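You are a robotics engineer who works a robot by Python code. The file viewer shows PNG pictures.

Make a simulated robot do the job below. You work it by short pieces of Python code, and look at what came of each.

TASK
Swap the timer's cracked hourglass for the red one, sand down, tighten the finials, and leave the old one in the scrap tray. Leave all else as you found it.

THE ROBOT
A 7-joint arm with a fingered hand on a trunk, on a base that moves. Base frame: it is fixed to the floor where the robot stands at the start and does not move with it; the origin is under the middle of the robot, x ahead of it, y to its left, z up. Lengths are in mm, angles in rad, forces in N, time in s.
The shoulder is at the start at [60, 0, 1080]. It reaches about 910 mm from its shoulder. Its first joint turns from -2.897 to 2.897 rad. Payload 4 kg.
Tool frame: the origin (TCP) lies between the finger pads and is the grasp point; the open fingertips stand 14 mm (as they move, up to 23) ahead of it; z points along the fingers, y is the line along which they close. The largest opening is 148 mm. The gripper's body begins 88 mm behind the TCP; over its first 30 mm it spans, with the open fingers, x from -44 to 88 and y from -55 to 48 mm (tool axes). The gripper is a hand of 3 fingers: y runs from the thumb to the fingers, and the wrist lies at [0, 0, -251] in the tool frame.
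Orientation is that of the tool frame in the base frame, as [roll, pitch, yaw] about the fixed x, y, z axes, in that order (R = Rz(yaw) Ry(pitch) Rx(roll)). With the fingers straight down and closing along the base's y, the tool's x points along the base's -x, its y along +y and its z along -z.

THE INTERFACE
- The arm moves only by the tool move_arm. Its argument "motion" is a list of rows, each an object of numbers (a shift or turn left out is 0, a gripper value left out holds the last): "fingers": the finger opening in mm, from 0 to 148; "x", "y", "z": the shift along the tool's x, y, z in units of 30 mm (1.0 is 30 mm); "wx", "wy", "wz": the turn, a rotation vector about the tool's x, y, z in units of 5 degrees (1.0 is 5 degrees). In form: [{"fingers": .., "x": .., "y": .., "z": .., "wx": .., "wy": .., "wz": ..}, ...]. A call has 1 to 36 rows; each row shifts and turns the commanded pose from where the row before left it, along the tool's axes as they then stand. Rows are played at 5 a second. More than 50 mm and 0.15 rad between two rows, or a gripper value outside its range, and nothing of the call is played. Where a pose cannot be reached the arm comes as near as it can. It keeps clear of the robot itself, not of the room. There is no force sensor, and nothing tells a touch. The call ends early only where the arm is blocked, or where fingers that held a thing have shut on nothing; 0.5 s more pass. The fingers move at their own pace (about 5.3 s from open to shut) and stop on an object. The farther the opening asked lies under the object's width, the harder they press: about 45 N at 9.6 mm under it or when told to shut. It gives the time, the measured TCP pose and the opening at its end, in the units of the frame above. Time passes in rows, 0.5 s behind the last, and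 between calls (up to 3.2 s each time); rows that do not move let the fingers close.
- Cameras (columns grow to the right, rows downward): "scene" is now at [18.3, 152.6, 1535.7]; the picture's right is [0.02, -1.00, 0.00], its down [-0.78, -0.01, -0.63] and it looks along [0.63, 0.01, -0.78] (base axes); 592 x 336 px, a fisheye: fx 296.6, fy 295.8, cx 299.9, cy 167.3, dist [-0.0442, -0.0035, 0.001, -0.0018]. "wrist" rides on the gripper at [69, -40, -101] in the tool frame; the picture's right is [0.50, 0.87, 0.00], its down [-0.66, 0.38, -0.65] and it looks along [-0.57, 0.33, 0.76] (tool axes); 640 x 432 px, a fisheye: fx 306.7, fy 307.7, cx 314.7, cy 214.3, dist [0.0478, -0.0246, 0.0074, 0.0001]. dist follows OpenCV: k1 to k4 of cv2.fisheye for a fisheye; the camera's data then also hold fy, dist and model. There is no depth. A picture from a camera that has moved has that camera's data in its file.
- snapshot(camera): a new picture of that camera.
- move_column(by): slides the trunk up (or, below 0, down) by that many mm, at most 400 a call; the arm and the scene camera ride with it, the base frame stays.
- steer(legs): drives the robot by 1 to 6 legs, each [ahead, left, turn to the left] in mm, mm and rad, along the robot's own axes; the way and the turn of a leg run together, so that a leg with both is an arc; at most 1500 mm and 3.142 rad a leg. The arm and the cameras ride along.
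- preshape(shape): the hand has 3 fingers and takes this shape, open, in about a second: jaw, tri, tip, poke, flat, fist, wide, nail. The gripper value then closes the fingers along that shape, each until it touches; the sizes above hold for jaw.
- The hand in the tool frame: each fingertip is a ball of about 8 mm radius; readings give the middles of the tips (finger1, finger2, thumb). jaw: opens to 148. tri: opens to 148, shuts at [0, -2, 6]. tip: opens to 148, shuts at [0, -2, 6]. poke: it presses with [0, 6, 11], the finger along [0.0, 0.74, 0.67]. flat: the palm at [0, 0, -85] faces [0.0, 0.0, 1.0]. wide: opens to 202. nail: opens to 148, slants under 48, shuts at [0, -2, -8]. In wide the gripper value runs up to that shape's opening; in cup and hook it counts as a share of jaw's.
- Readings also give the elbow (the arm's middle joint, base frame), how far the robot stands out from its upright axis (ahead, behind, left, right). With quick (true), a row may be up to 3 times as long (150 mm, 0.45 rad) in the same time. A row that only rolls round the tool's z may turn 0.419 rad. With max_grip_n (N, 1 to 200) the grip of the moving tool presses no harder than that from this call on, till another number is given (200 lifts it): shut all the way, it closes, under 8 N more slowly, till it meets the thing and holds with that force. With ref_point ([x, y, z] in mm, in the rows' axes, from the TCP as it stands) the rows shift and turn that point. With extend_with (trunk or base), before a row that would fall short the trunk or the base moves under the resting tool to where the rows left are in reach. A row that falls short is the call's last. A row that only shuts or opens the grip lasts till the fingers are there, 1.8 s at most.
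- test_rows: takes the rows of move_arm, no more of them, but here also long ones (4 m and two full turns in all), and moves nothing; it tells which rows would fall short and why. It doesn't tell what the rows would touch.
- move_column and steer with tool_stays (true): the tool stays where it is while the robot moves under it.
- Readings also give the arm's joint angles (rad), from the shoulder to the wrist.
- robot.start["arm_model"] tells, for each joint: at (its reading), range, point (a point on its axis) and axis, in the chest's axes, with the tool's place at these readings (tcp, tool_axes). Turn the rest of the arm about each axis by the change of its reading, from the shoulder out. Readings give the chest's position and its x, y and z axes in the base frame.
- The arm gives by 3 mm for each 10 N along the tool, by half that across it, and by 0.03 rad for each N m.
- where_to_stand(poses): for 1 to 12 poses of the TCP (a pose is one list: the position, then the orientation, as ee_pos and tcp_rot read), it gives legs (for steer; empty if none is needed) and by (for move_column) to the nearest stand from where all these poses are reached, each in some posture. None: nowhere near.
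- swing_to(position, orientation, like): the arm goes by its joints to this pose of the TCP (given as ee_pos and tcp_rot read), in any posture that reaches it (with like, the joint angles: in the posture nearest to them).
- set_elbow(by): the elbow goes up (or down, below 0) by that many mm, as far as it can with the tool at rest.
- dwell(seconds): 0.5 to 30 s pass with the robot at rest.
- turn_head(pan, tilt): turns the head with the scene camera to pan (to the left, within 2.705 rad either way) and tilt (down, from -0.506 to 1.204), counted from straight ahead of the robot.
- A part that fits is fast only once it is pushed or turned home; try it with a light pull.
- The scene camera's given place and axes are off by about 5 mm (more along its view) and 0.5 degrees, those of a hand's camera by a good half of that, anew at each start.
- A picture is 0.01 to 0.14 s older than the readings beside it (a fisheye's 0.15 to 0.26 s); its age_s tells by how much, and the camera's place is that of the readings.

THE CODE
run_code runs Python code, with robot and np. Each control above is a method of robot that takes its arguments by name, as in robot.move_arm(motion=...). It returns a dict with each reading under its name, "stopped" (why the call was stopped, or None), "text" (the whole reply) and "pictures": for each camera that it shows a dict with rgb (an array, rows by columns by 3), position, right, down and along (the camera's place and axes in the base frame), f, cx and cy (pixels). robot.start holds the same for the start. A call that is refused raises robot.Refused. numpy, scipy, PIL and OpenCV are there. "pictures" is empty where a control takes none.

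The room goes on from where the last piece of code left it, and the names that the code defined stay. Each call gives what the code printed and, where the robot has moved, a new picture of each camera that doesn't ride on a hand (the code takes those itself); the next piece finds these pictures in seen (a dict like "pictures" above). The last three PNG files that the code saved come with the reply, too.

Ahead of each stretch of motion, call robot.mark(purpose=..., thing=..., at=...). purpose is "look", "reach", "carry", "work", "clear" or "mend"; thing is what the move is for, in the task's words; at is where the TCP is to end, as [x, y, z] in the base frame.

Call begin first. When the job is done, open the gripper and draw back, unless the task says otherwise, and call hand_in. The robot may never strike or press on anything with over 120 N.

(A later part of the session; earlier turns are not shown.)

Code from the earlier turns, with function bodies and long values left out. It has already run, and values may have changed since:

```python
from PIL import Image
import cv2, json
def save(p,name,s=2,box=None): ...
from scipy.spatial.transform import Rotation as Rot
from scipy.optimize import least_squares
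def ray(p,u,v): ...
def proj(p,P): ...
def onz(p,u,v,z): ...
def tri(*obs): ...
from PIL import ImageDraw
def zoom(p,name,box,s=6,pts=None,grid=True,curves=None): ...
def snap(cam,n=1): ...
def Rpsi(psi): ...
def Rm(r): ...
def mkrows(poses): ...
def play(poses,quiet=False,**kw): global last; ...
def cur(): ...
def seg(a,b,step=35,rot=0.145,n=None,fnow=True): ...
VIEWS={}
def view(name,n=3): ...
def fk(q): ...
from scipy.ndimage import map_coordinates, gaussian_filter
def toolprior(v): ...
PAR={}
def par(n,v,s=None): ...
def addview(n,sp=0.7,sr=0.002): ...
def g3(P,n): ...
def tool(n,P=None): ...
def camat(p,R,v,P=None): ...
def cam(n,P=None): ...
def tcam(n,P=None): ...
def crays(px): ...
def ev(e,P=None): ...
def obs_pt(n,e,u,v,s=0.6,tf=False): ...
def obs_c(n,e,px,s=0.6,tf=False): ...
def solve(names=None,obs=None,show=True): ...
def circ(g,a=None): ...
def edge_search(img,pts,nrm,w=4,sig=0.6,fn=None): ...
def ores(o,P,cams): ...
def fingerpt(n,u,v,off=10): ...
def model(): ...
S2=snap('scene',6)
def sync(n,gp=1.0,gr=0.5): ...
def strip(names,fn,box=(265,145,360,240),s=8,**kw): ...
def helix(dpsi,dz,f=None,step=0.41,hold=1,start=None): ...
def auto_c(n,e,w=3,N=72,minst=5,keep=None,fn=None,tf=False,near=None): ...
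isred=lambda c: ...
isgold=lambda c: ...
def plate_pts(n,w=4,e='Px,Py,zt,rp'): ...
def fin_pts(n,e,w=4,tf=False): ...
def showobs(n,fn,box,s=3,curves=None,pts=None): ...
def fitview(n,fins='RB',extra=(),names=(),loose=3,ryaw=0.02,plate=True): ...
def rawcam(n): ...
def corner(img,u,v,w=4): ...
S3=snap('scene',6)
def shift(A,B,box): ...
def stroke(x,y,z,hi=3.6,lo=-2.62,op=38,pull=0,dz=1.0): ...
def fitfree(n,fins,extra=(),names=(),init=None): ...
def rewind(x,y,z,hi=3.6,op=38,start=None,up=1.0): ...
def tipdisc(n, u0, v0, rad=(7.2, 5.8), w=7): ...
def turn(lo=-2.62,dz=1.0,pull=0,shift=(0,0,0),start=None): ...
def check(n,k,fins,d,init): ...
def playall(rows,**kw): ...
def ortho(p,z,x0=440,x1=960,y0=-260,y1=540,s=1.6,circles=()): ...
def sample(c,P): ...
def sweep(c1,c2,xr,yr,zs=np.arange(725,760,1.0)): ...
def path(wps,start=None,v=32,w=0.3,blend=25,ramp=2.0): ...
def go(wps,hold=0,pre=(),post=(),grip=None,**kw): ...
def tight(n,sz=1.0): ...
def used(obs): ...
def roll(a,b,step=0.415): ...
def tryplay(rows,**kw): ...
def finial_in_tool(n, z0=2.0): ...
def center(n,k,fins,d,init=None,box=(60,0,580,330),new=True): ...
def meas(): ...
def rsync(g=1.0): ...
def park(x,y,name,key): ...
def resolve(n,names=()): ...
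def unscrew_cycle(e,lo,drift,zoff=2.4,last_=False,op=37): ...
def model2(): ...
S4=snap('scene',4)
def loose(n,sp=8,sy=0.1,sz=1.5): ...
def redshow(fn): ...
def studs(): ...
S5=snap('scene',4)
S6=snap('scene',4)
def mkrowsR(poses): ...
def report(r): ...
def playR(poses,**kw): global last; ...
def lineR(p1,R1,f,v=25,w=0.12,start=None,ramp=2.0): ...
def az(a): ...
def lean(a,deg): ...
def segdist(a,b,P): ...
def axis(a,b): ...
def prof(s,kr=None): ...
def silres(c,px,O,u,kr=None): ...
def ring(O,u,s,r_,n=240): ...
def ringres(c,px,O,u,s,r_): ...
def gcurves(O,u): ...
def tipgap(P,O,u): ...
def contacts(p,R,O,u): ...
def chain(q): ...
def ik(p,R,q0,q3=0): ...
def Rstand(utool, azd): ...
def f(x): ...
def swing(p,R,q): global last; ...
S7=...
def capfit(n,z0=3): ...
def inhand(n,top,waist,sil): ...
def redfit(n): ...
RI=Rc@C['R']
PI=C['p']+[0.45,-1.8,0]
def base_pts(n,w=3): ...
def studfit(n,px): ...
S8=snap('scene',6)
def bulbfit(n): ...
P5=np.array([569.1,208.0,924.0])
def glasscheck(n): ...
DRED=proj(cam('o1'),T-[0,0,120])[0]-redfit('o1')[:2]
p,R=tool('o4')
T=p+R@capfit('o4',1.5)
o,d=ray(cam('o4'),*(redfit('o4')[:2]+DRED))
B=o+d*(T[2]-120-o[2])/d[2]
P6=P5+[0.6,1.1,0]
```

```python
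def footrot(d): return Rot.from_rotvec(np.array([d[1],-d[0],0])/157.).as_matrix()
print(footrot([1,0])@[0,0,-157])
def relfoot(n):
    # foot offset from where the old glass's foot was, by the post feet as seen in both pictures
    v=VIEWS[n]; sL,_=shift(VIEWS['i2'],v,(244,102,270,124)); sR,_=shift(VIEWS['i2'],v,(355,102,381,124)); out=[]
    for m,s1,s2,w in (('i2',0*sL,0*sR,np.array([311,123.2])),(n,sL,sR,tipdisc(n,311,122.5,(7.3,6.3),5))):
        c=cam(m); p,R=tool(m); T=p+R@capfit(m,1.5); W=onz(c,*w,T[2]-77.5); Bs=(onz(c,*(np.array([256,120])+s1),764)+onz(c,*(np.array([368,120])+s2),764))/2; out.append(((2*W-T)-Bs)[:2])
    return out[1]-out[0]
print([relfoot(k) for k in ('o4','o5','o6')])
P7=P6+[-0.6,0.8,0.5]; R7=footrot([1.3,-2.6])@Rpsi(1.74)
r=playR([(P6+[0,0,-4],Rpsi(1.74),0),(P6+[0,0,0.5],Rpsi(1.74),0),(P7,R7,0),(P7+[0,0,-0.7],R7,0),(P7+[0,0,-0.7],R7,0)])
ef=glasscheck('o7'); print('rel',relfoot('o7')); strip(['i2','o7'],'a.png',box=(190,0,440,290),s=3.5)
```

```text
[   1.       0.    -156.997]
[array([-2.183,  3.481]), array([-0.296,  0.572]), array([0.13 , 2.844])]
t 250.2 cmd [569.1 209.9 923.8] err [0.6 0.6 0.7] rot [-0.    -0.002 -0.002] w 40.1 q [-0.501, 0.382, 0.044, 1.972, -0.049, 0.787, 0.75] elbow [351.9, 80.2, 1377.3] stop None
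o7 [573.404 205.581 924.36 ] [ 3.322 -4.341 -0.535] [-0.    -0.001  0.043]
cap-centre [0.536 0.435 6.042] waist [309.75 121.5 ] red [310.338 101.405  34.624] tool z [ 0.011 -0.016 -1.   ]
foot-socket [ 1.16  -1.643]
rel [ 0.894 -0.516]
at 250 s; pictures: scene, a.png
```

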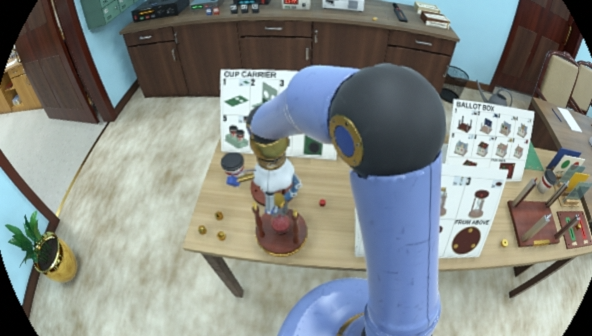

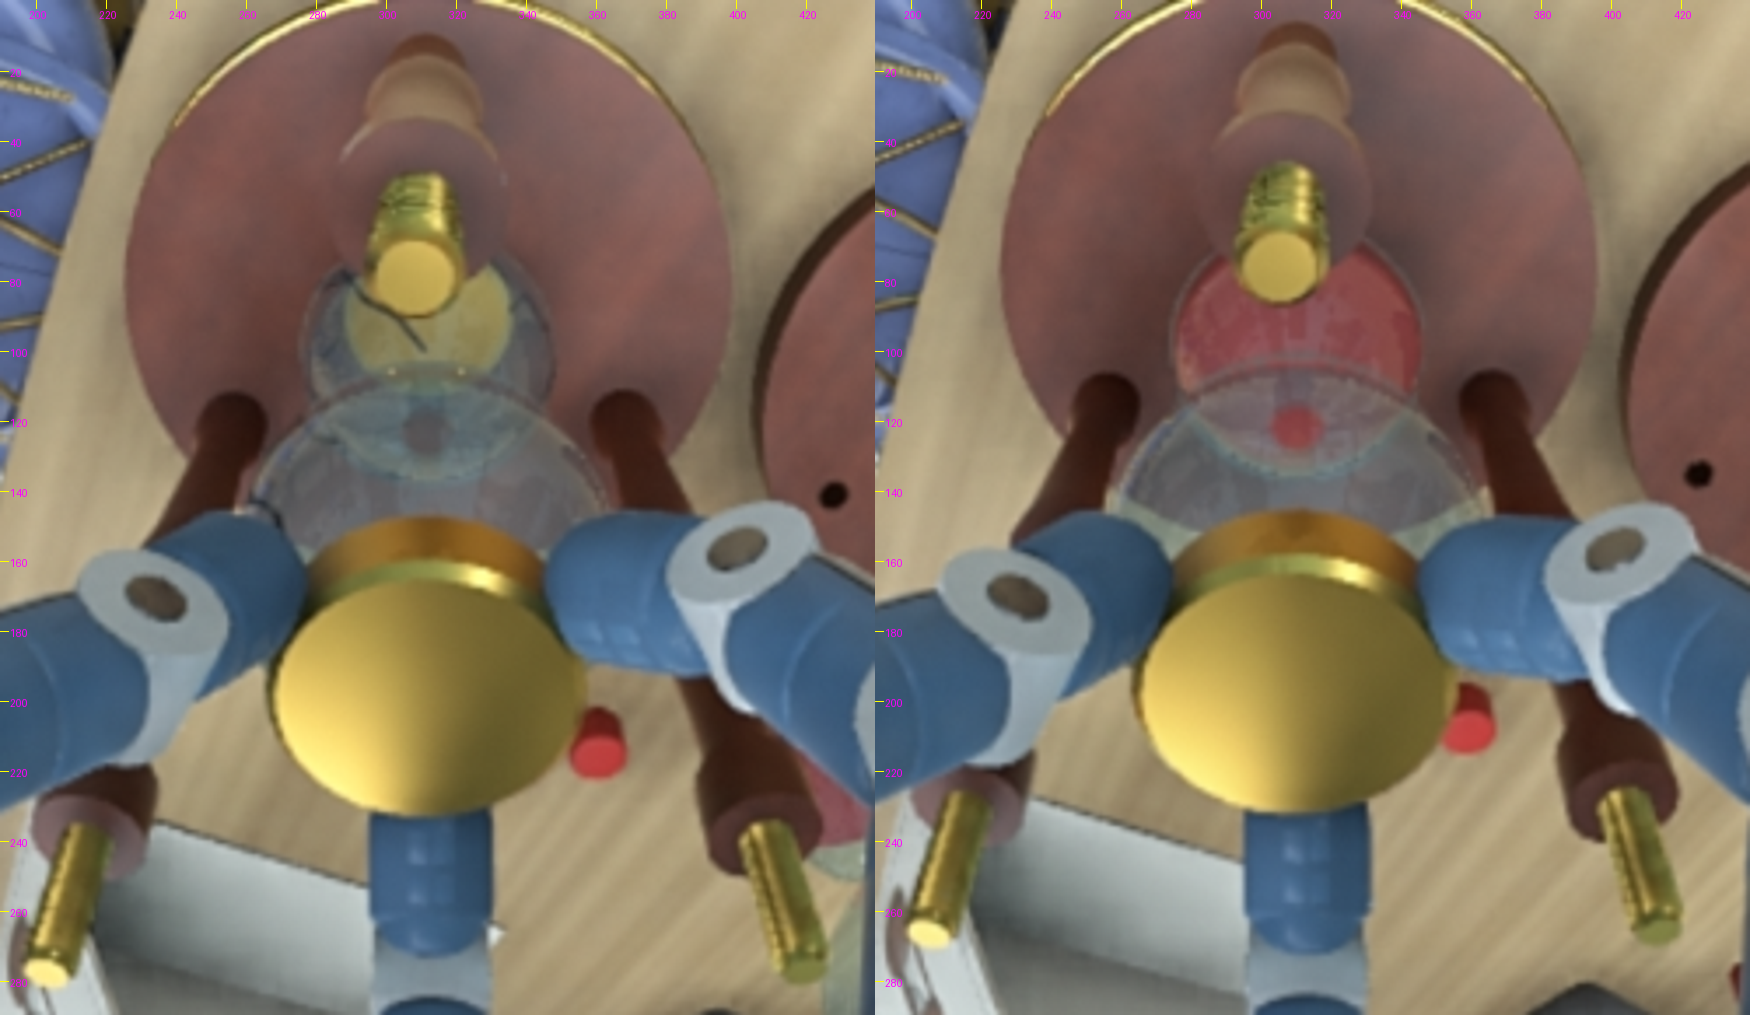

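```python
P8=P7*[1,1,0]+[-0.7,0,0]
r=playR([(P8+[0,0,z],R7,0) for z in (922.8,921.5,920,918.5,917,917)])
ef=glasscheck('o8'); print('rel',relfoot('o8')); strip(['i2','o8'],'a.png',box=(190,0,440,290),s=3.5)
```

```text
t 251.6 cmd [568.4 209.9 917. ] err [-0.1  1.5  2.6] rot [-0.    -0.002 -0.002] w 40.1 q [-0.504, 0.393, 0.044, 1.983, -0.051, 0.768, 0.756] elbow [352.2, 79.3, 1376.5] stop None
o8 [571.8   206.164 917.793] [ 3.797 -4.215 -0.768] [-0.001 -0.001  0.047]
cap-centre [-1.042  1.033 -0.509] waist [310.5  121.75] red [311.122 102.018  34.783] tool z [ 0.011 -0.016 -1.   ]
foot-socket [ 0.437 -1.327]
rel [ 0.155 -0.063]
at 252 s; pictures: scene, a.png
```

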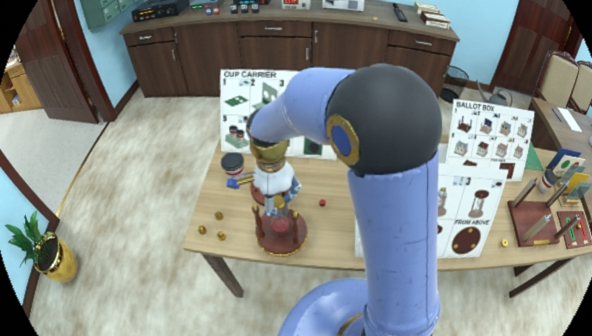

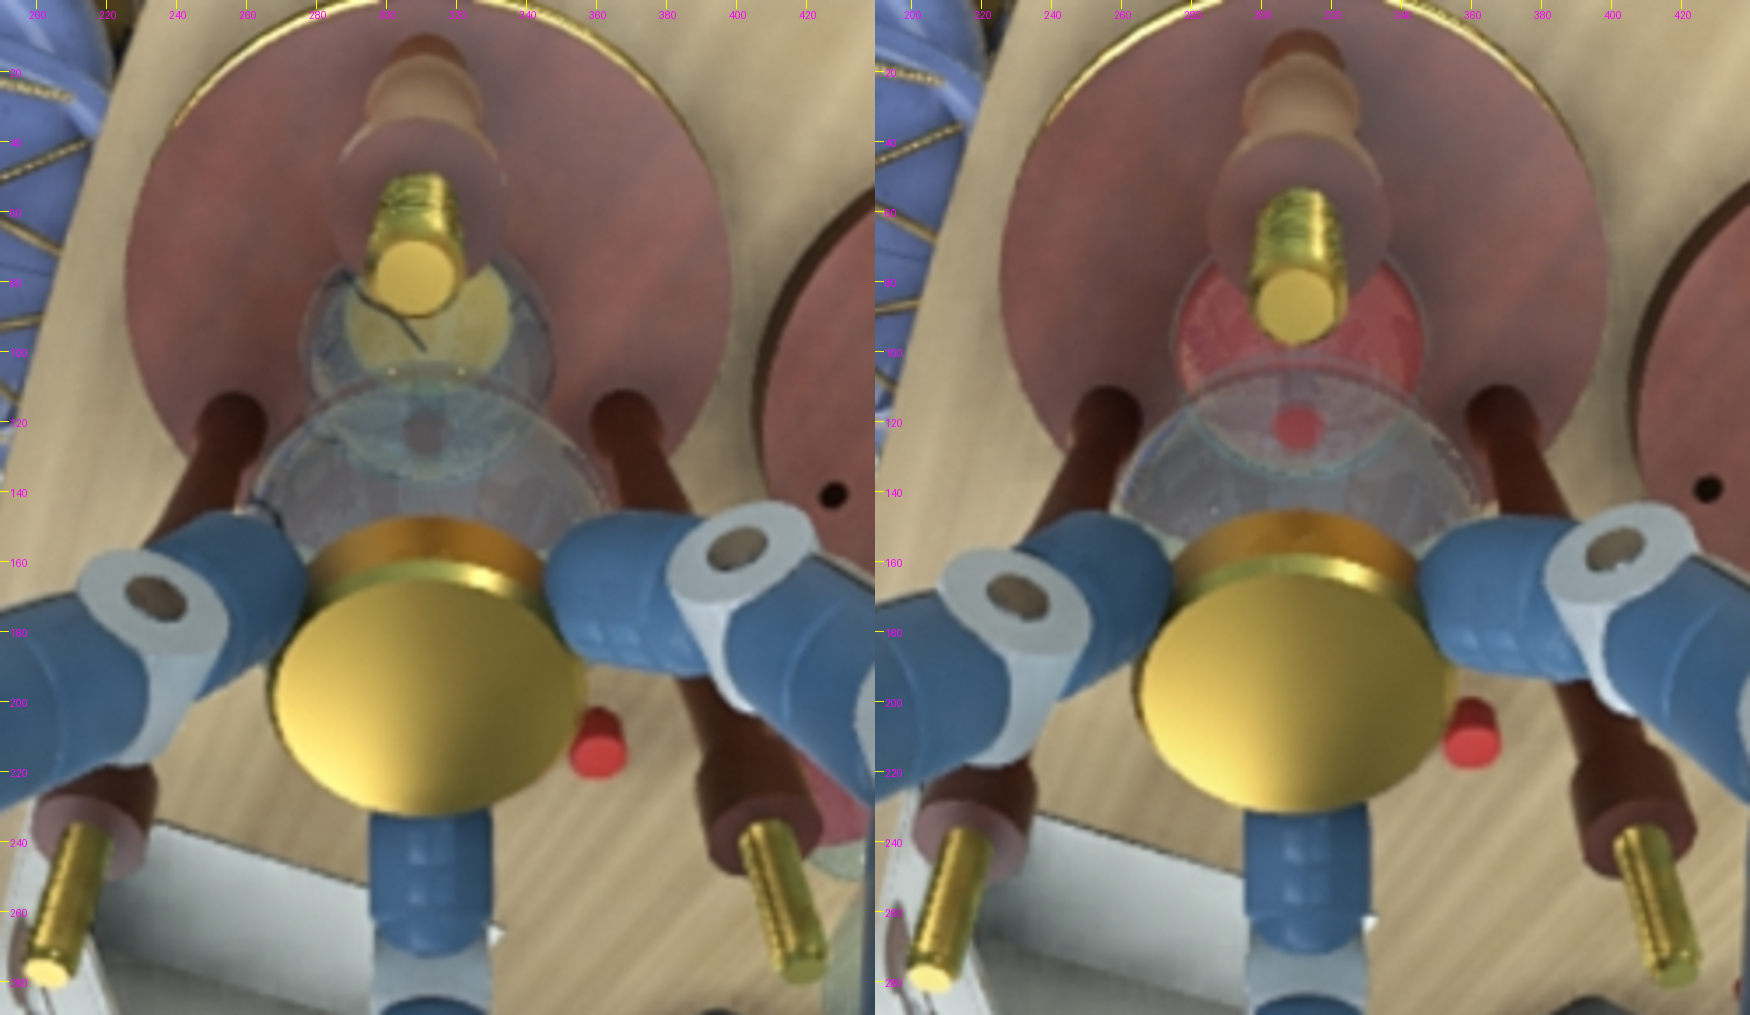

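```python
robot.mark(purpose='clear',thing='red hourglass',at=[569,209,985])
r=playR([(P8+[0.5,-0.5,916.3],R7,0),(P8+[0.5,-0.5,916.3],R7,54)])
ef=glasscheck('o9'); print('rel',relfoot('o9')); strip(['i1','o9'],'b.png',box=(190,0,440,290),s=3)
p,R=tool('o9'); cc=p+R@capfit('o9',1.5)-ev('Px,Py,zg')
if np.abs(cc).max()<2 and r['width']>50:
    robot.mark(purpose='reach',thing="timer's top plate",at=[733,243,771])
    a=cur(); rows=path([[a[0],a[1],995,1.74,54],[732.8,243.4,995,0.75,54],[732.8,243.4,880,0.685,54],[732.8,243.4,792,0.685,54]],v=32,blend=30)
    for q in rows:
        if q[0]>600: q[4]=34
    r=playall(rows+[rows[-1]],quick=True)
    view('p0'); addview('p0'); print(tool('p0'))
    zoom(rawcam('p0'),'a.png',(140,0,490,300),4,curves=[circ([732.8,243.4,752.8,73.05]),circ([732.8,243.4,775.1,9.9])])
```

```text
t 253.0 cmd [568.9 209.4 916.3] err [-2.1 -0.2  1.5] rot [-0.    -0.002 -0.002] w 52.8 q [-0.503, 0.393, 0.044, 1.984, -0.051, 0.766, 0.754] elbow [351.4, 80.2, 1376.8] stop None
o9 [571.89  205.388 916.882] [ 4.194 -3.517 -1.168] [-0.001 -0.001  0.047]
cap-centre [ 0.258 -1.227 -1.714] waist [311.25 122.25] red [311.406 101.081  34.464] tool z [ 0.011 -0.016 -1.   ]
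foot-socket [ 0.109 -0.814]
rel [ 0.163 -0.032]
t 256.9 cmd [732.8 243.4 792. ] psi 0.69 err [-0.8  0.6 -0.3] rot [ 0.002  0.003 -0.001] w 34.1 q7 -0.323 stop None
(array([732.598, 243.763, 792.079]), array([[-0.773,  0.635, -0.003],
       [ 0.635,  0.773,  0.003],
       [ 0.004,  0.   , -1.   ]]))
at 257 s; pictures: scene, b.png, a.png
```

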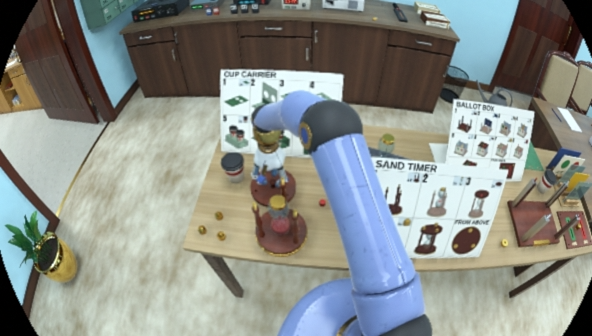

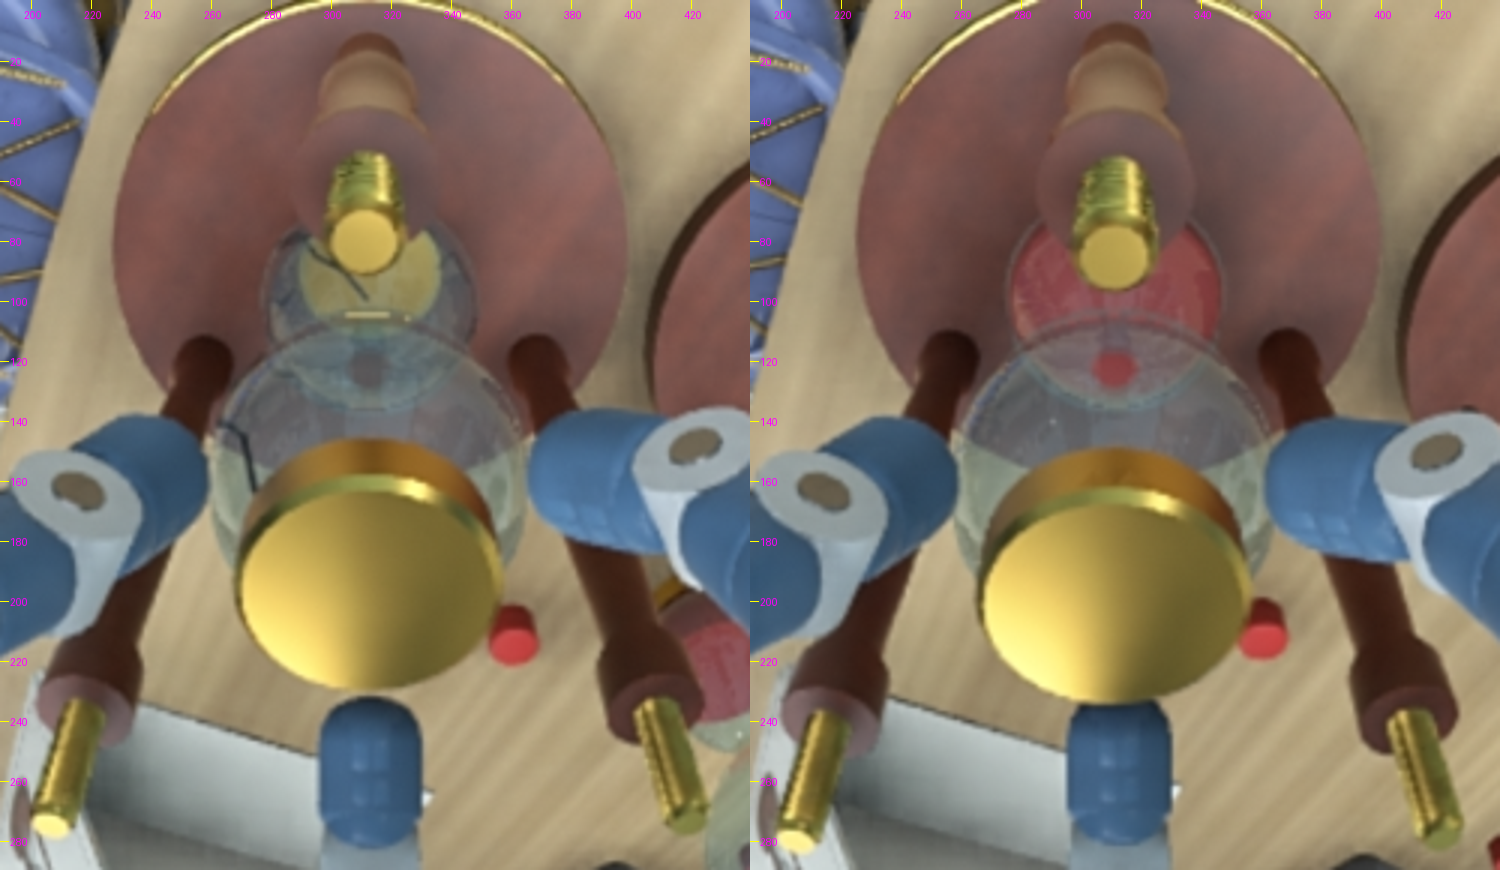

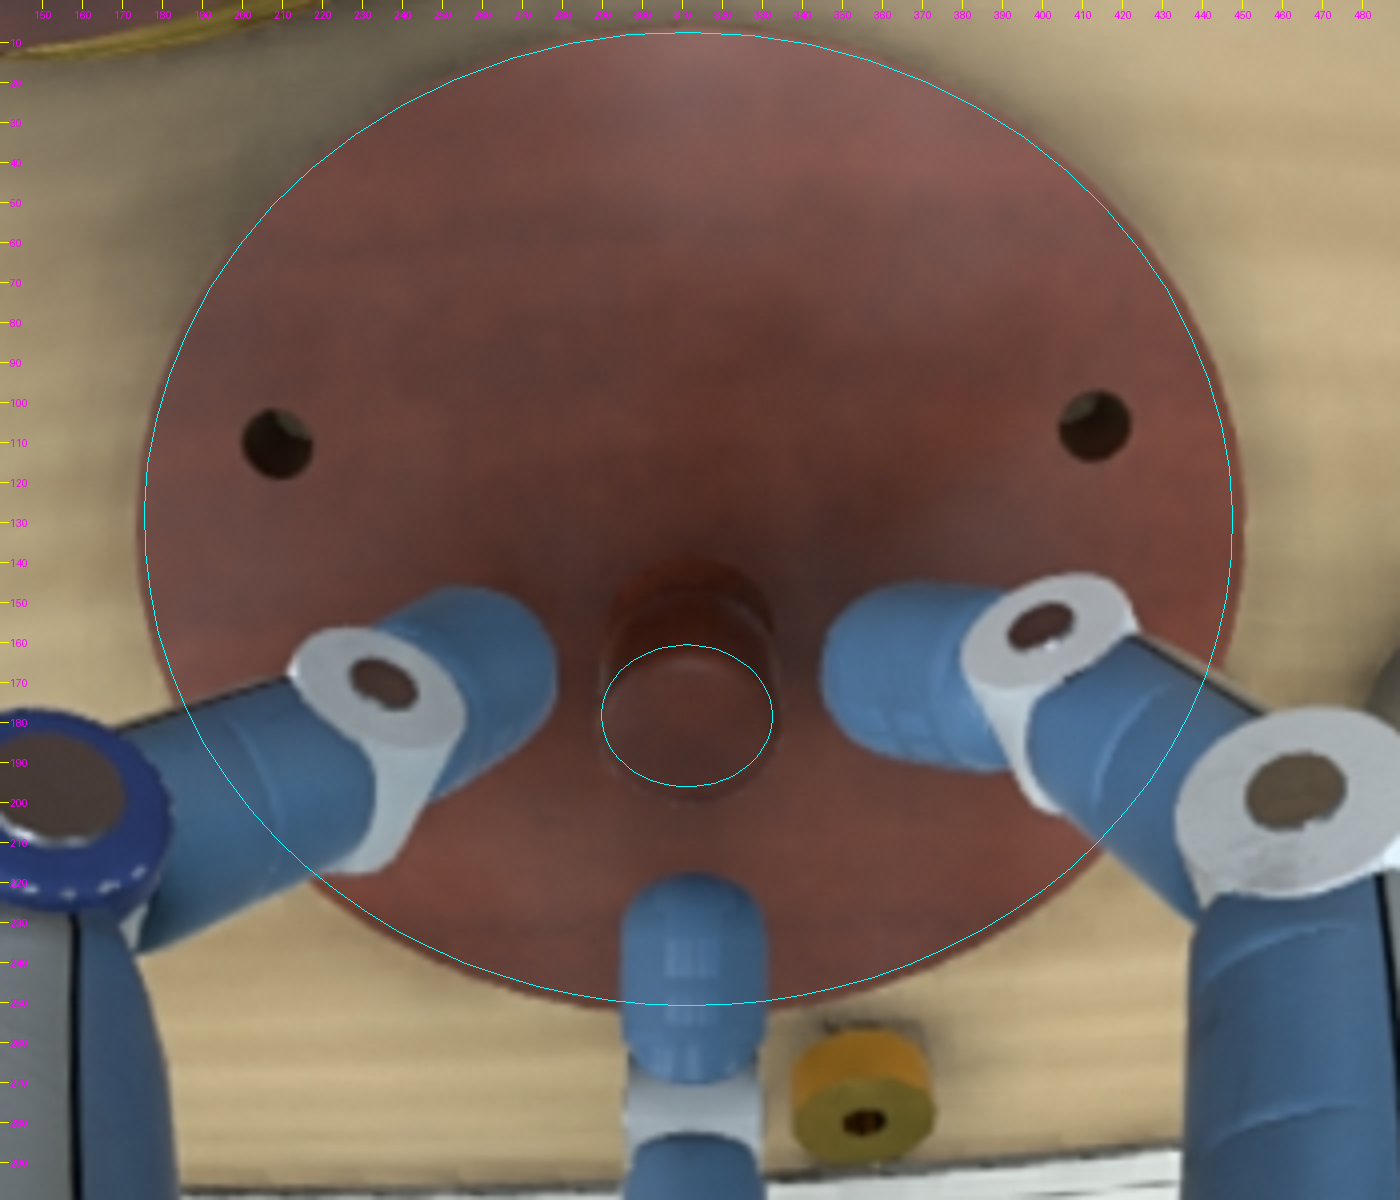

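```python
print(cur())
```

```text
[732.8   243.4   792.      0.685  34.   ]
at 257 s; pictures: none, as the robot has not moved
```

```python
for n in ['h0','h1','h2','h3','h4','h5','p0']:
    v=VIEWS[n]; print(n,'cmd',v['cp'],'tp',v['tp'],'tool',tool(n)[0])
M=Image.new('RGB',(1280,864))
for i,n in enumerate(['h0','h1','h2','p0']): M.paste(Image.fromarray(VIEWS[n]['rgb']),((i%2)*640,(i//2)*432))
M.save('a.png')
s=snap('scene',3); zoom(s,'b.png',(130,60,400,260),5)
M=Image.new('RGB',(1280,864))
for i,n in enumerate(['h3','h4','h5','o9']): M.paste(Image.fromarray(VIEWS[n]['rgb']),((i%2)*640,(i//2)*432))
M.save('c.png')
```

```text
h0 cmd [570.  207.7 970. ] tp [568.689 210.252 969.809] tool [572.565 206.662 970.535]
h1 cmd [568.1   208.992 944.5  ] tp [568.937 207.55  945.383] tool [568.937 207.55  945.383]
h2 cmd [568.1   208.992 990.   ] tp [569.294 207.757 992.696] tool [569.294 207.757 992.696]
h3 cmd [733. 245. 800.] tp [736.042 243.256 800.956] tool [736.042 243.256 800.956]
h4 cmd [733. 245. 769.] tp [732.8   243.596 771.147] tool [732.8   243.596 771.147]
h5 cmd [733. 245. 769.] tp [732.744 243.203 769.828] tool [732.744 243.203 769.828]
p0 cmd [732.8 243.4 792. ] tp [732.598 243.763 792.079] tool [732.598 243.763 792.079]
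at 257 s; pictures: a.png, b.png, c.png
```

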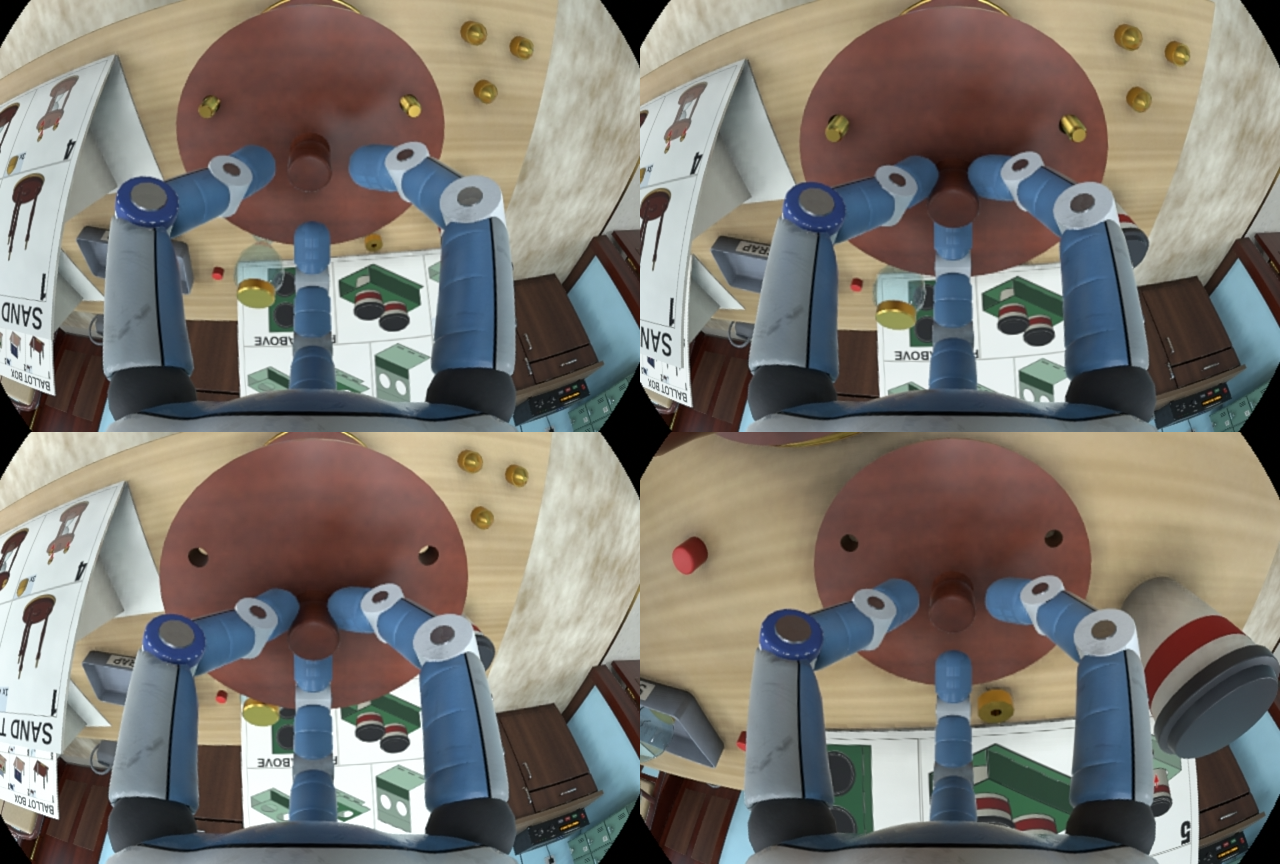

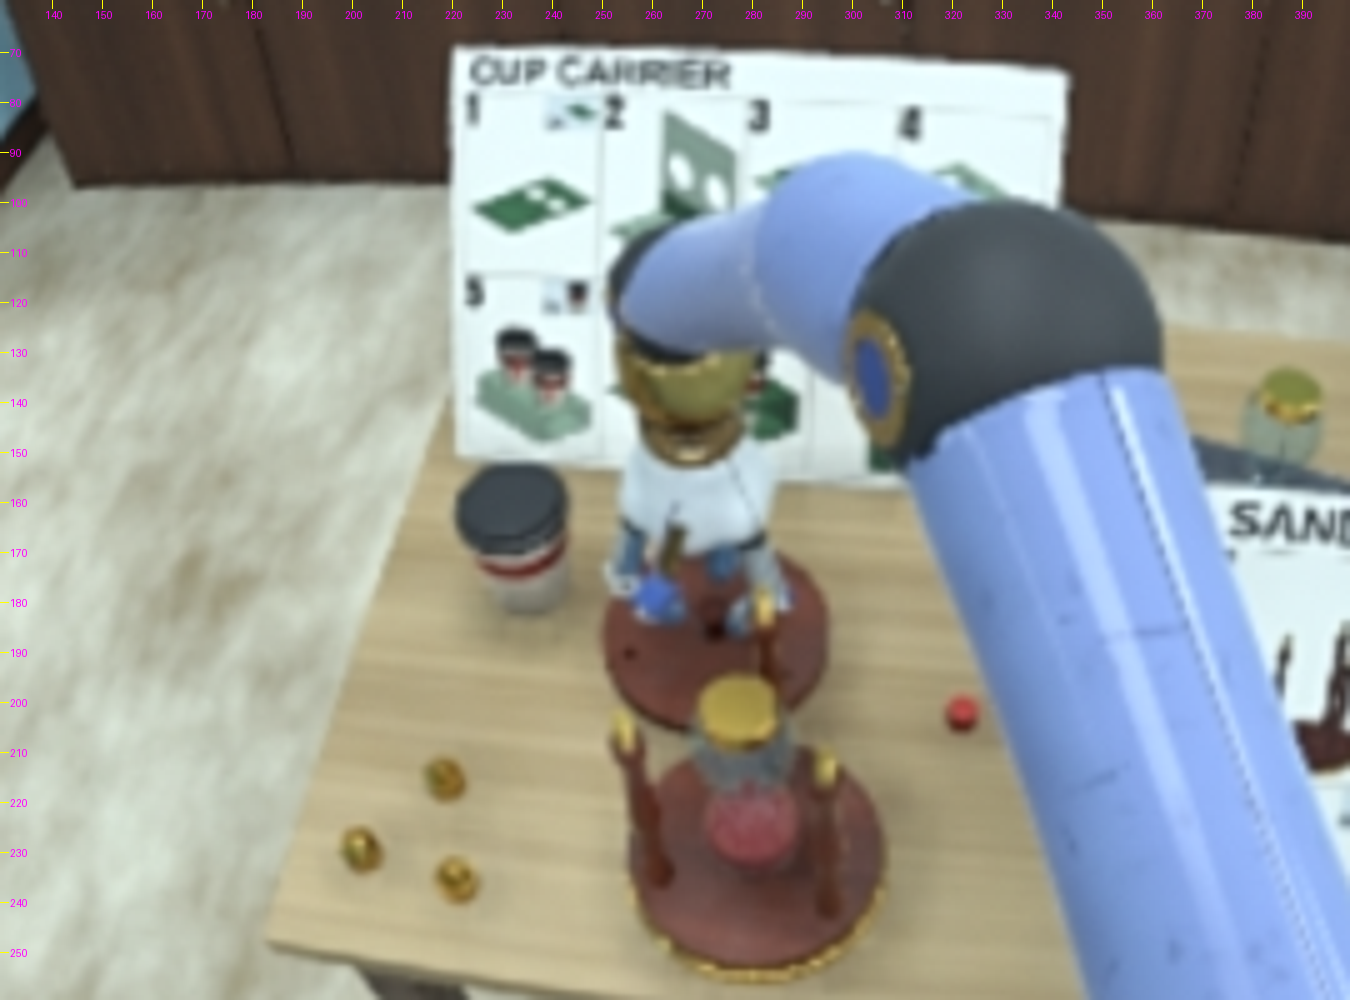

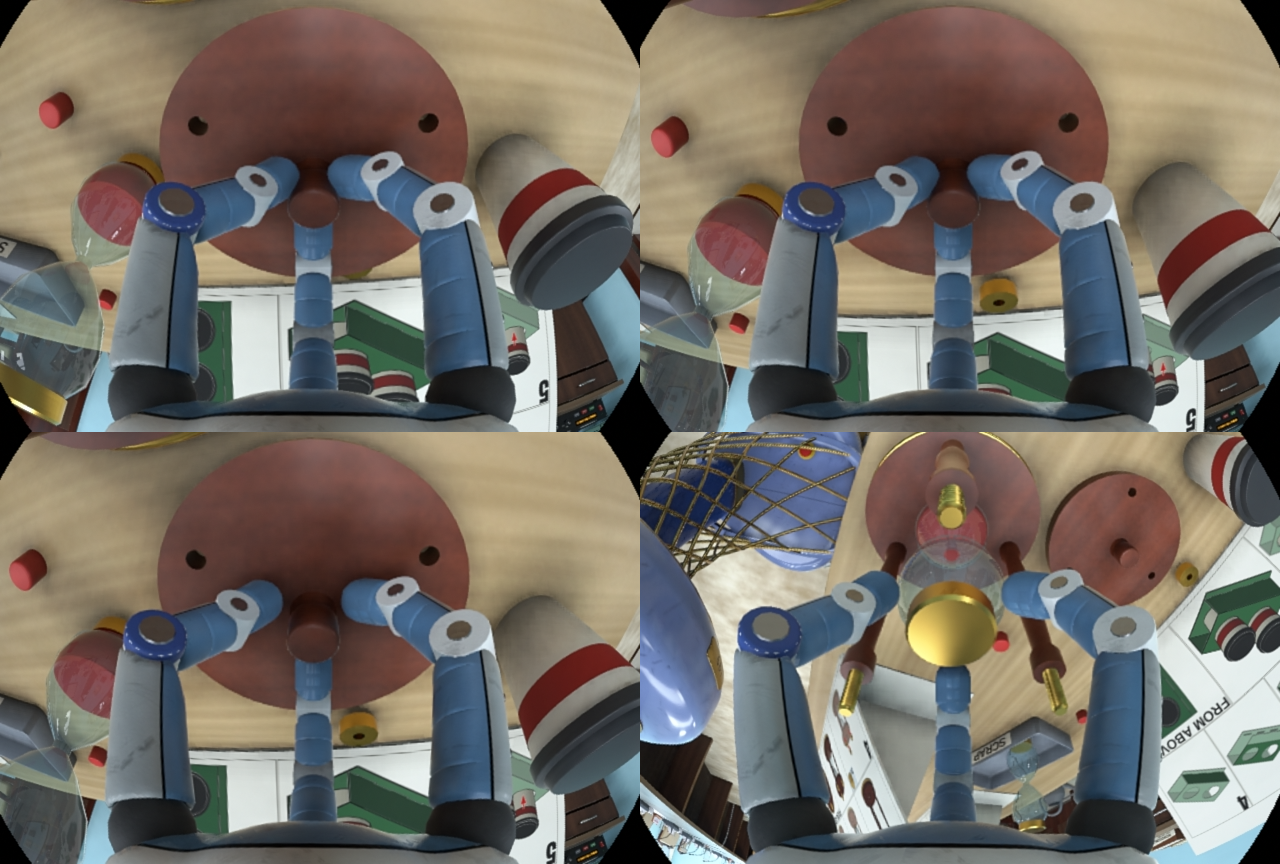

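```python
def holefit(n,u,v,ra=9.5,w=4):
    im=gaussian_filter(VIEWS[n]['rgb'].astype(float),(.5,.5,0)); c=np.array([u,v],float)
    for it in range(3):
        a=np.linspace(0,2*np.pi,36,endpoint=False); nr=np.c_[np.cos(a),np.sin(a)]
        q,st=edge_search(VIEWS[n]['rgb'],c+nr*ra,nr,w,fn=lambda g:g[:,0]-g[:,1]*0.5)
        e=cv2.fitEllipse(q[st>2].astype(np.float32)); c=np.array(e[0]); ra=np.mean(e[1])/2; w=2.5
    return q[st>2],c,e[1]
def plate_pts(n,x,w=4):
    c=tcam(n); Rr=Rot.from_rotvec([x[3],x[4],0]).as_matrix(); a=np.linspace(0,2*np.pi,160,endpoint=False)
    f=lambda r,a:proj(c,np.c_[r*np.cos(a),r*np.sin(a),0*a]@Rr.T+x[:3])
    p0=f(PAR['rp'],a); tg=f(PAR['rp'],a+1e-3)-p0; nr=np.c_[tg[:,1],-tg[:,0]]; nr/=np.linalg.norm(nr,axis=1)[:,None]; nr*=np.sign(((f(PAR['rp']+.5,a)-p0)*nr).sum(1))[:,None]
    da=np.abs((a-np.radians(-30)+np.pi)%(2*np.pi)-np.pi); ok=(da>0.5)&(p0[:,1]>w+2); p0=p0[ok];nr=nr[ok]
    q,st=edge_search(c['rgb'],p0,nr,w); im=gaussian_filter(c['rgb'].astype(float),(.7,.7,0)); col=lambda P:np.stack([map_coordinates(im[...,k],[P[:,1],P[:,0]],order=1,mode='nearest') for k in range(3)],1)
    i=col(q-2*nr);o=col(q+2*nr); return q[(st>6)&isred(i)&~isred(o)&(o[:,2]<1.15*o[:,0])]
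def onplane(c,px,x):
    Rr=Rot.from_rotvec([x[3],x[4],0]).as_matrix(); d=crays(np.atleast_2d(px))@np.c_[c['right'],c['down'],c['along']].T@Rr; o=(c['position']-x[:3])@Rr
    return (o+d*(-o[2]/d[:,2:3]))[:,:2]
def platefit(n,z0,holes=None,tilt=0.02):
    x=np.array([0,0,z0,0,0.]); c=tcam(n)
    for w in (7,4,2.5):
        q=plate_pts(n,x,w)
        s=least_squares(lambda x:np.r_[(np.linalg.norm(onplane(c,q,x),axis=1)-PAR['rp'])/0.25,x[3:]/tilt],x,loss='soft_l1',x_scale=[1,1,1,.01,.01]); x=s.x
    out=''
    H=None
    if holes is not None:
        H=[]
        for h in holes:
            qq,cc,ax=holefit(n,*h); P=onplane(c,qq,x); ss=least_squares(lambda y:np.linalg.norm(P-y[:2],axis=1)-y[2],np.r_[P.mean(0),4.7],loss='soft_l1',f_scale=.1); H.append(ss.x)
            out+=' | r %.2f ang %.4f d %.2f'%(np.hypot(*ss.x[:2]),np.arctan2(ss.x[1],ss.x[0]),2*ss.x[2])
    print(n,x[:3].round(2),x[3:].round(4),len(q),'rms %.2f'%(s.fun[:-2].std()*.25),out); return x,H
for t in (0.02,1e-4):
    platefit('h0',43,tilt=t); platefit('h1',18,tilt=t); platefit('h2',18,[(198,125),(428,123)],t); platefit('h4',18,[(197,126),(428,122)],t); platefit('h5',17,[(195,128),(429,124)],t); platefit('p0',37,[(208.7,110.3),(413.2,106)],t)
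print(np.hypot(*(studs()[:,:2]-ev('Px,Py')).T),np.arctan2(*(studs()[:,:2]-ev('Px,Py')).T[::-1]))
print(Rpsi(0.685))
```

```text
h0 [-0.3  -1.4  42.96] [0.007 0.001] 98 rms 0.19 
h1 [ 1.09 -0.   16.39] [-0.002 -0.003] 95 rms 0.27 
h2 [ 1.12  0.08 16.22] [-0.001 -0.008] 92 rms 0.15  | r 56.68 ang -1.5774 d 8.80 | r 56.65 ang 0.5235 d 8.85
h4 [ 1.32 -0.11 15.9 ] [0.003 0.001] 92 rms 0.22  | r 56.60 ang -1.5822 d 8.96 | r 56.55 ang 0.5109 d 9.03
h5 [ 1.34 -0.31 14.55] [ 0.001 -0.001] 93 rms 0.16  | r 56.58 ang -1.5879 d 8.90 | r 56.56 ang 0.5142 d 9.01
p0 [ 0.19 -0.12 36.02] [ 0.004 -0.003] 95 rms 0.10  | r 56.67 ang -1.5870 d 8.91 | r 56.49 ang 0.5052 d 9.03
h0 [-0.29 -1.63 43.08] [ 0. -0.] 98 rms 0.19 
h1 [ 1.    0.07 16.25] [-0. -0.] 95 rms 0.27 
h2 [ 0.86  0.1  15.95] [ 0. -0.] 91 rms 0.19  | r 56.65 ang -1.5696 d 8.78 | r 56.77 ang 0.5143 d 8.81
h4 [ 1.36 -0.23 15.97] [ 0. -0.] 92 rms 0.22  | r 56.52 ang -1.5855 d 8.98 | r 56.58 ang 0.5135 d 9.03
h5 [ 1.31 -0.36 14.54] [ 0. -0.] 92 rms 0.13  | r 56.54 ang -1.5879 d 8.91 | r 56.60 ang 0.5138 d 9.00
p0 [ 0.09 -0.27 36.  ] [ 0. -0.] 96 rms 0.14  | r 56.55 ang -1.5875 d 8.94 | r 56.61 ang 0.5044 d 9.01
[56.636 56.416 56.453] [ 1.962 -2.229 -0.135]
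[[-0.774  0.633  0.   ]
 [ 0.633  0.774  0.   ]
 [ 0.     0.    -1.   ]]
at 257 s; pictures: none, as the robot has not moved
```

```python
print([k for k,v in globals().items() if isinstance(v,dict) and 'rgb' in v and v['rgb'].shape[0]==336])
Sp=snap('scene',6)
robot.mark(purpose='reach',thing="timer's top plate",at=[732.6,243.4,772])
play([[732.6,243.3,784,0.685,34],[732.6,243.3,776,0.685,34],[732.6,243.3,772.3,0.685,34],[732.6,243.3,772.3,0.685,0]],max_grip_n=20)
view('p1');addview('p1'); x,H=platefit('p1',16,[(197,126),(428,122)])
Image.fromarray(VIEWS['p1']['rgb']).resize((1280,864)).save('a.png')
```

```text
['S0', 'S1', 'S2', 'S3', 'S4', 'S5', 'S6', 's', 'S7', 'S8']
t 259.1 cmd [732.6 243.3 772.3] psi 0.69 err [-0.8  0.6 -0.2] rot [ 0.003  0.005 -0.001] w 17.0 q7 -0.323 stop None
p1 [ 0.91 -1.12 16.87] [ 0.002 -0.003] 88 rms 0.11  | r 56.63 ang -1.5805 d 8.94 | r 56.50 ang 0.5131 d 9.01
at 259 s; pictures: scene, a.png
```

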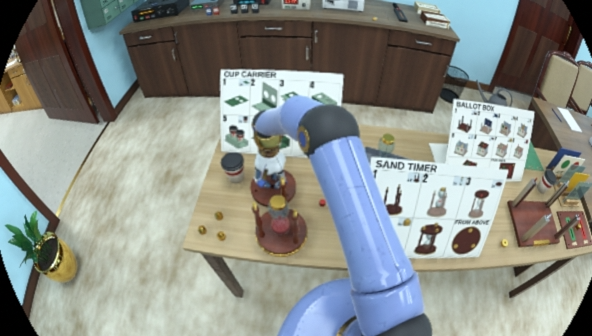

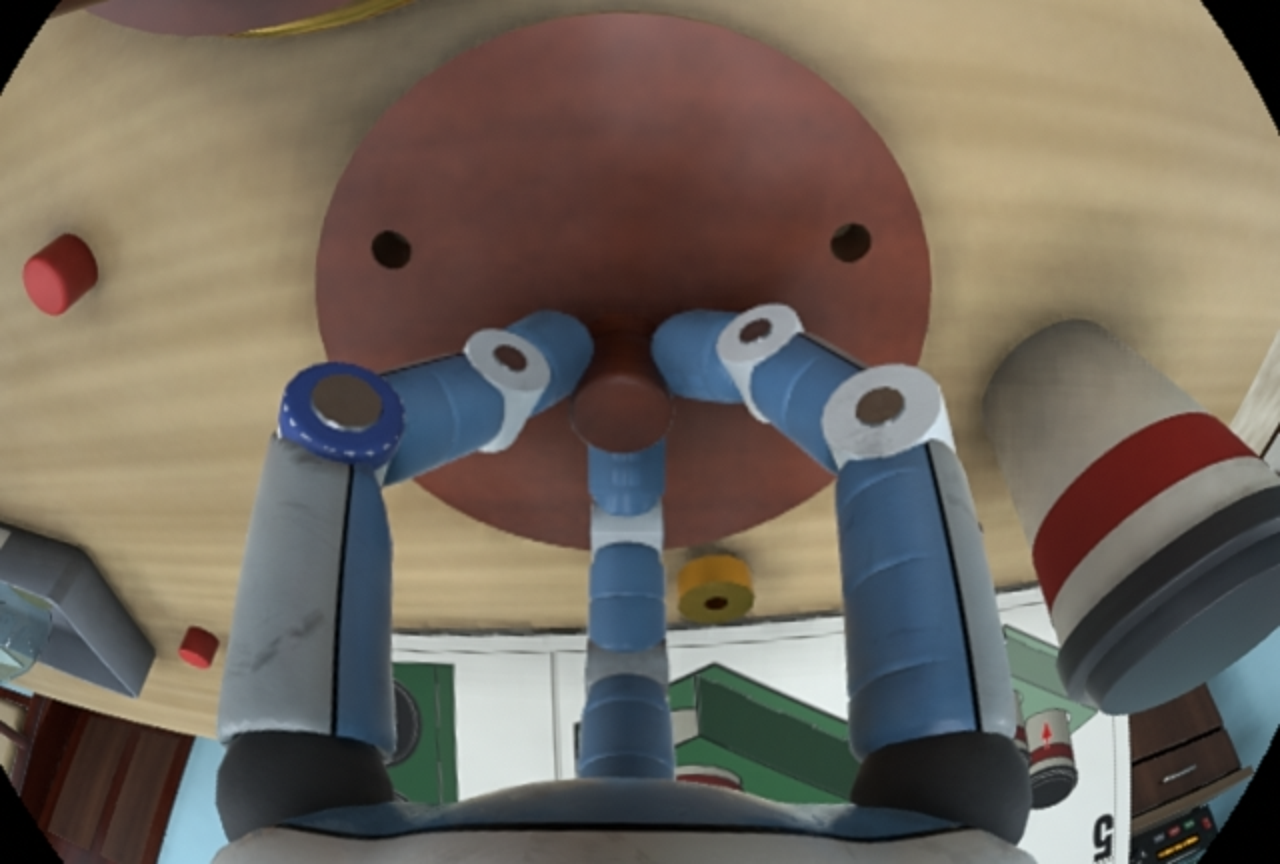

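```python
SS=dict(S2=S2,S3=S3,S4=S4,S5=S5,S6=S6,S7=S7,S8=S8,Sp=Sp)
M=Image.new('RGB',(1600,1000))
for i,(k,v) in enumerate(SS.items()):
    print(k,v['position'],v.get('clock')); M.paste(zoom(v,'tmp.jpg',(240,160,320,260),5),((i%4)*400,(i//4)*500))
M.save('a.png')
M=Image.new('RGB',(1280,864))
for i,n in enumerate(['i0','i1','o4','o8']): M.paste(Image.fromarray(VIEWS[n]['rgb']),((i%2)*640,(i//2)*432)); print(n,VIEWS[n]['tp'],g3(PAR,n+'.p'),g3(PAR,n+'.r'))
M.save('c.png')
```

```text
S2 [ 169.7  152.9 1536.2] None
S3 [ 170.5  153.  1534.7] None
S4 [ 170.1  152.9 1535. ] None
S5 [ 170.1  152.8 1535. ] None
S6 [ 170.1  152.7 1535. ] None
S7 [ 170.3  152.8 1535.5] None
S8 [ 169.5  152.4 1535.3] None
Sp [ 170.2  152.8 1535.1] None
i0 [566.746 207.354 963.268] [ 3.028 -3.691  1.862] [ 0.001 -0.001  0.041]
i1 [568.176 210.513 920.368] [ 3.322 -4.43   0.929] [ 0.    -0.001  0.04 ]
o4 [570.223 207.485 921.873] [ 3.095 -3.351  0.333] [-0.    -0.001  0.041]
o8 [568.002 210.379 918.56 ] [ 3.797 -4.215 -0.768] [-0.001 -0.001  0.047]
at 259 s; pictures: a.png, c.png
```

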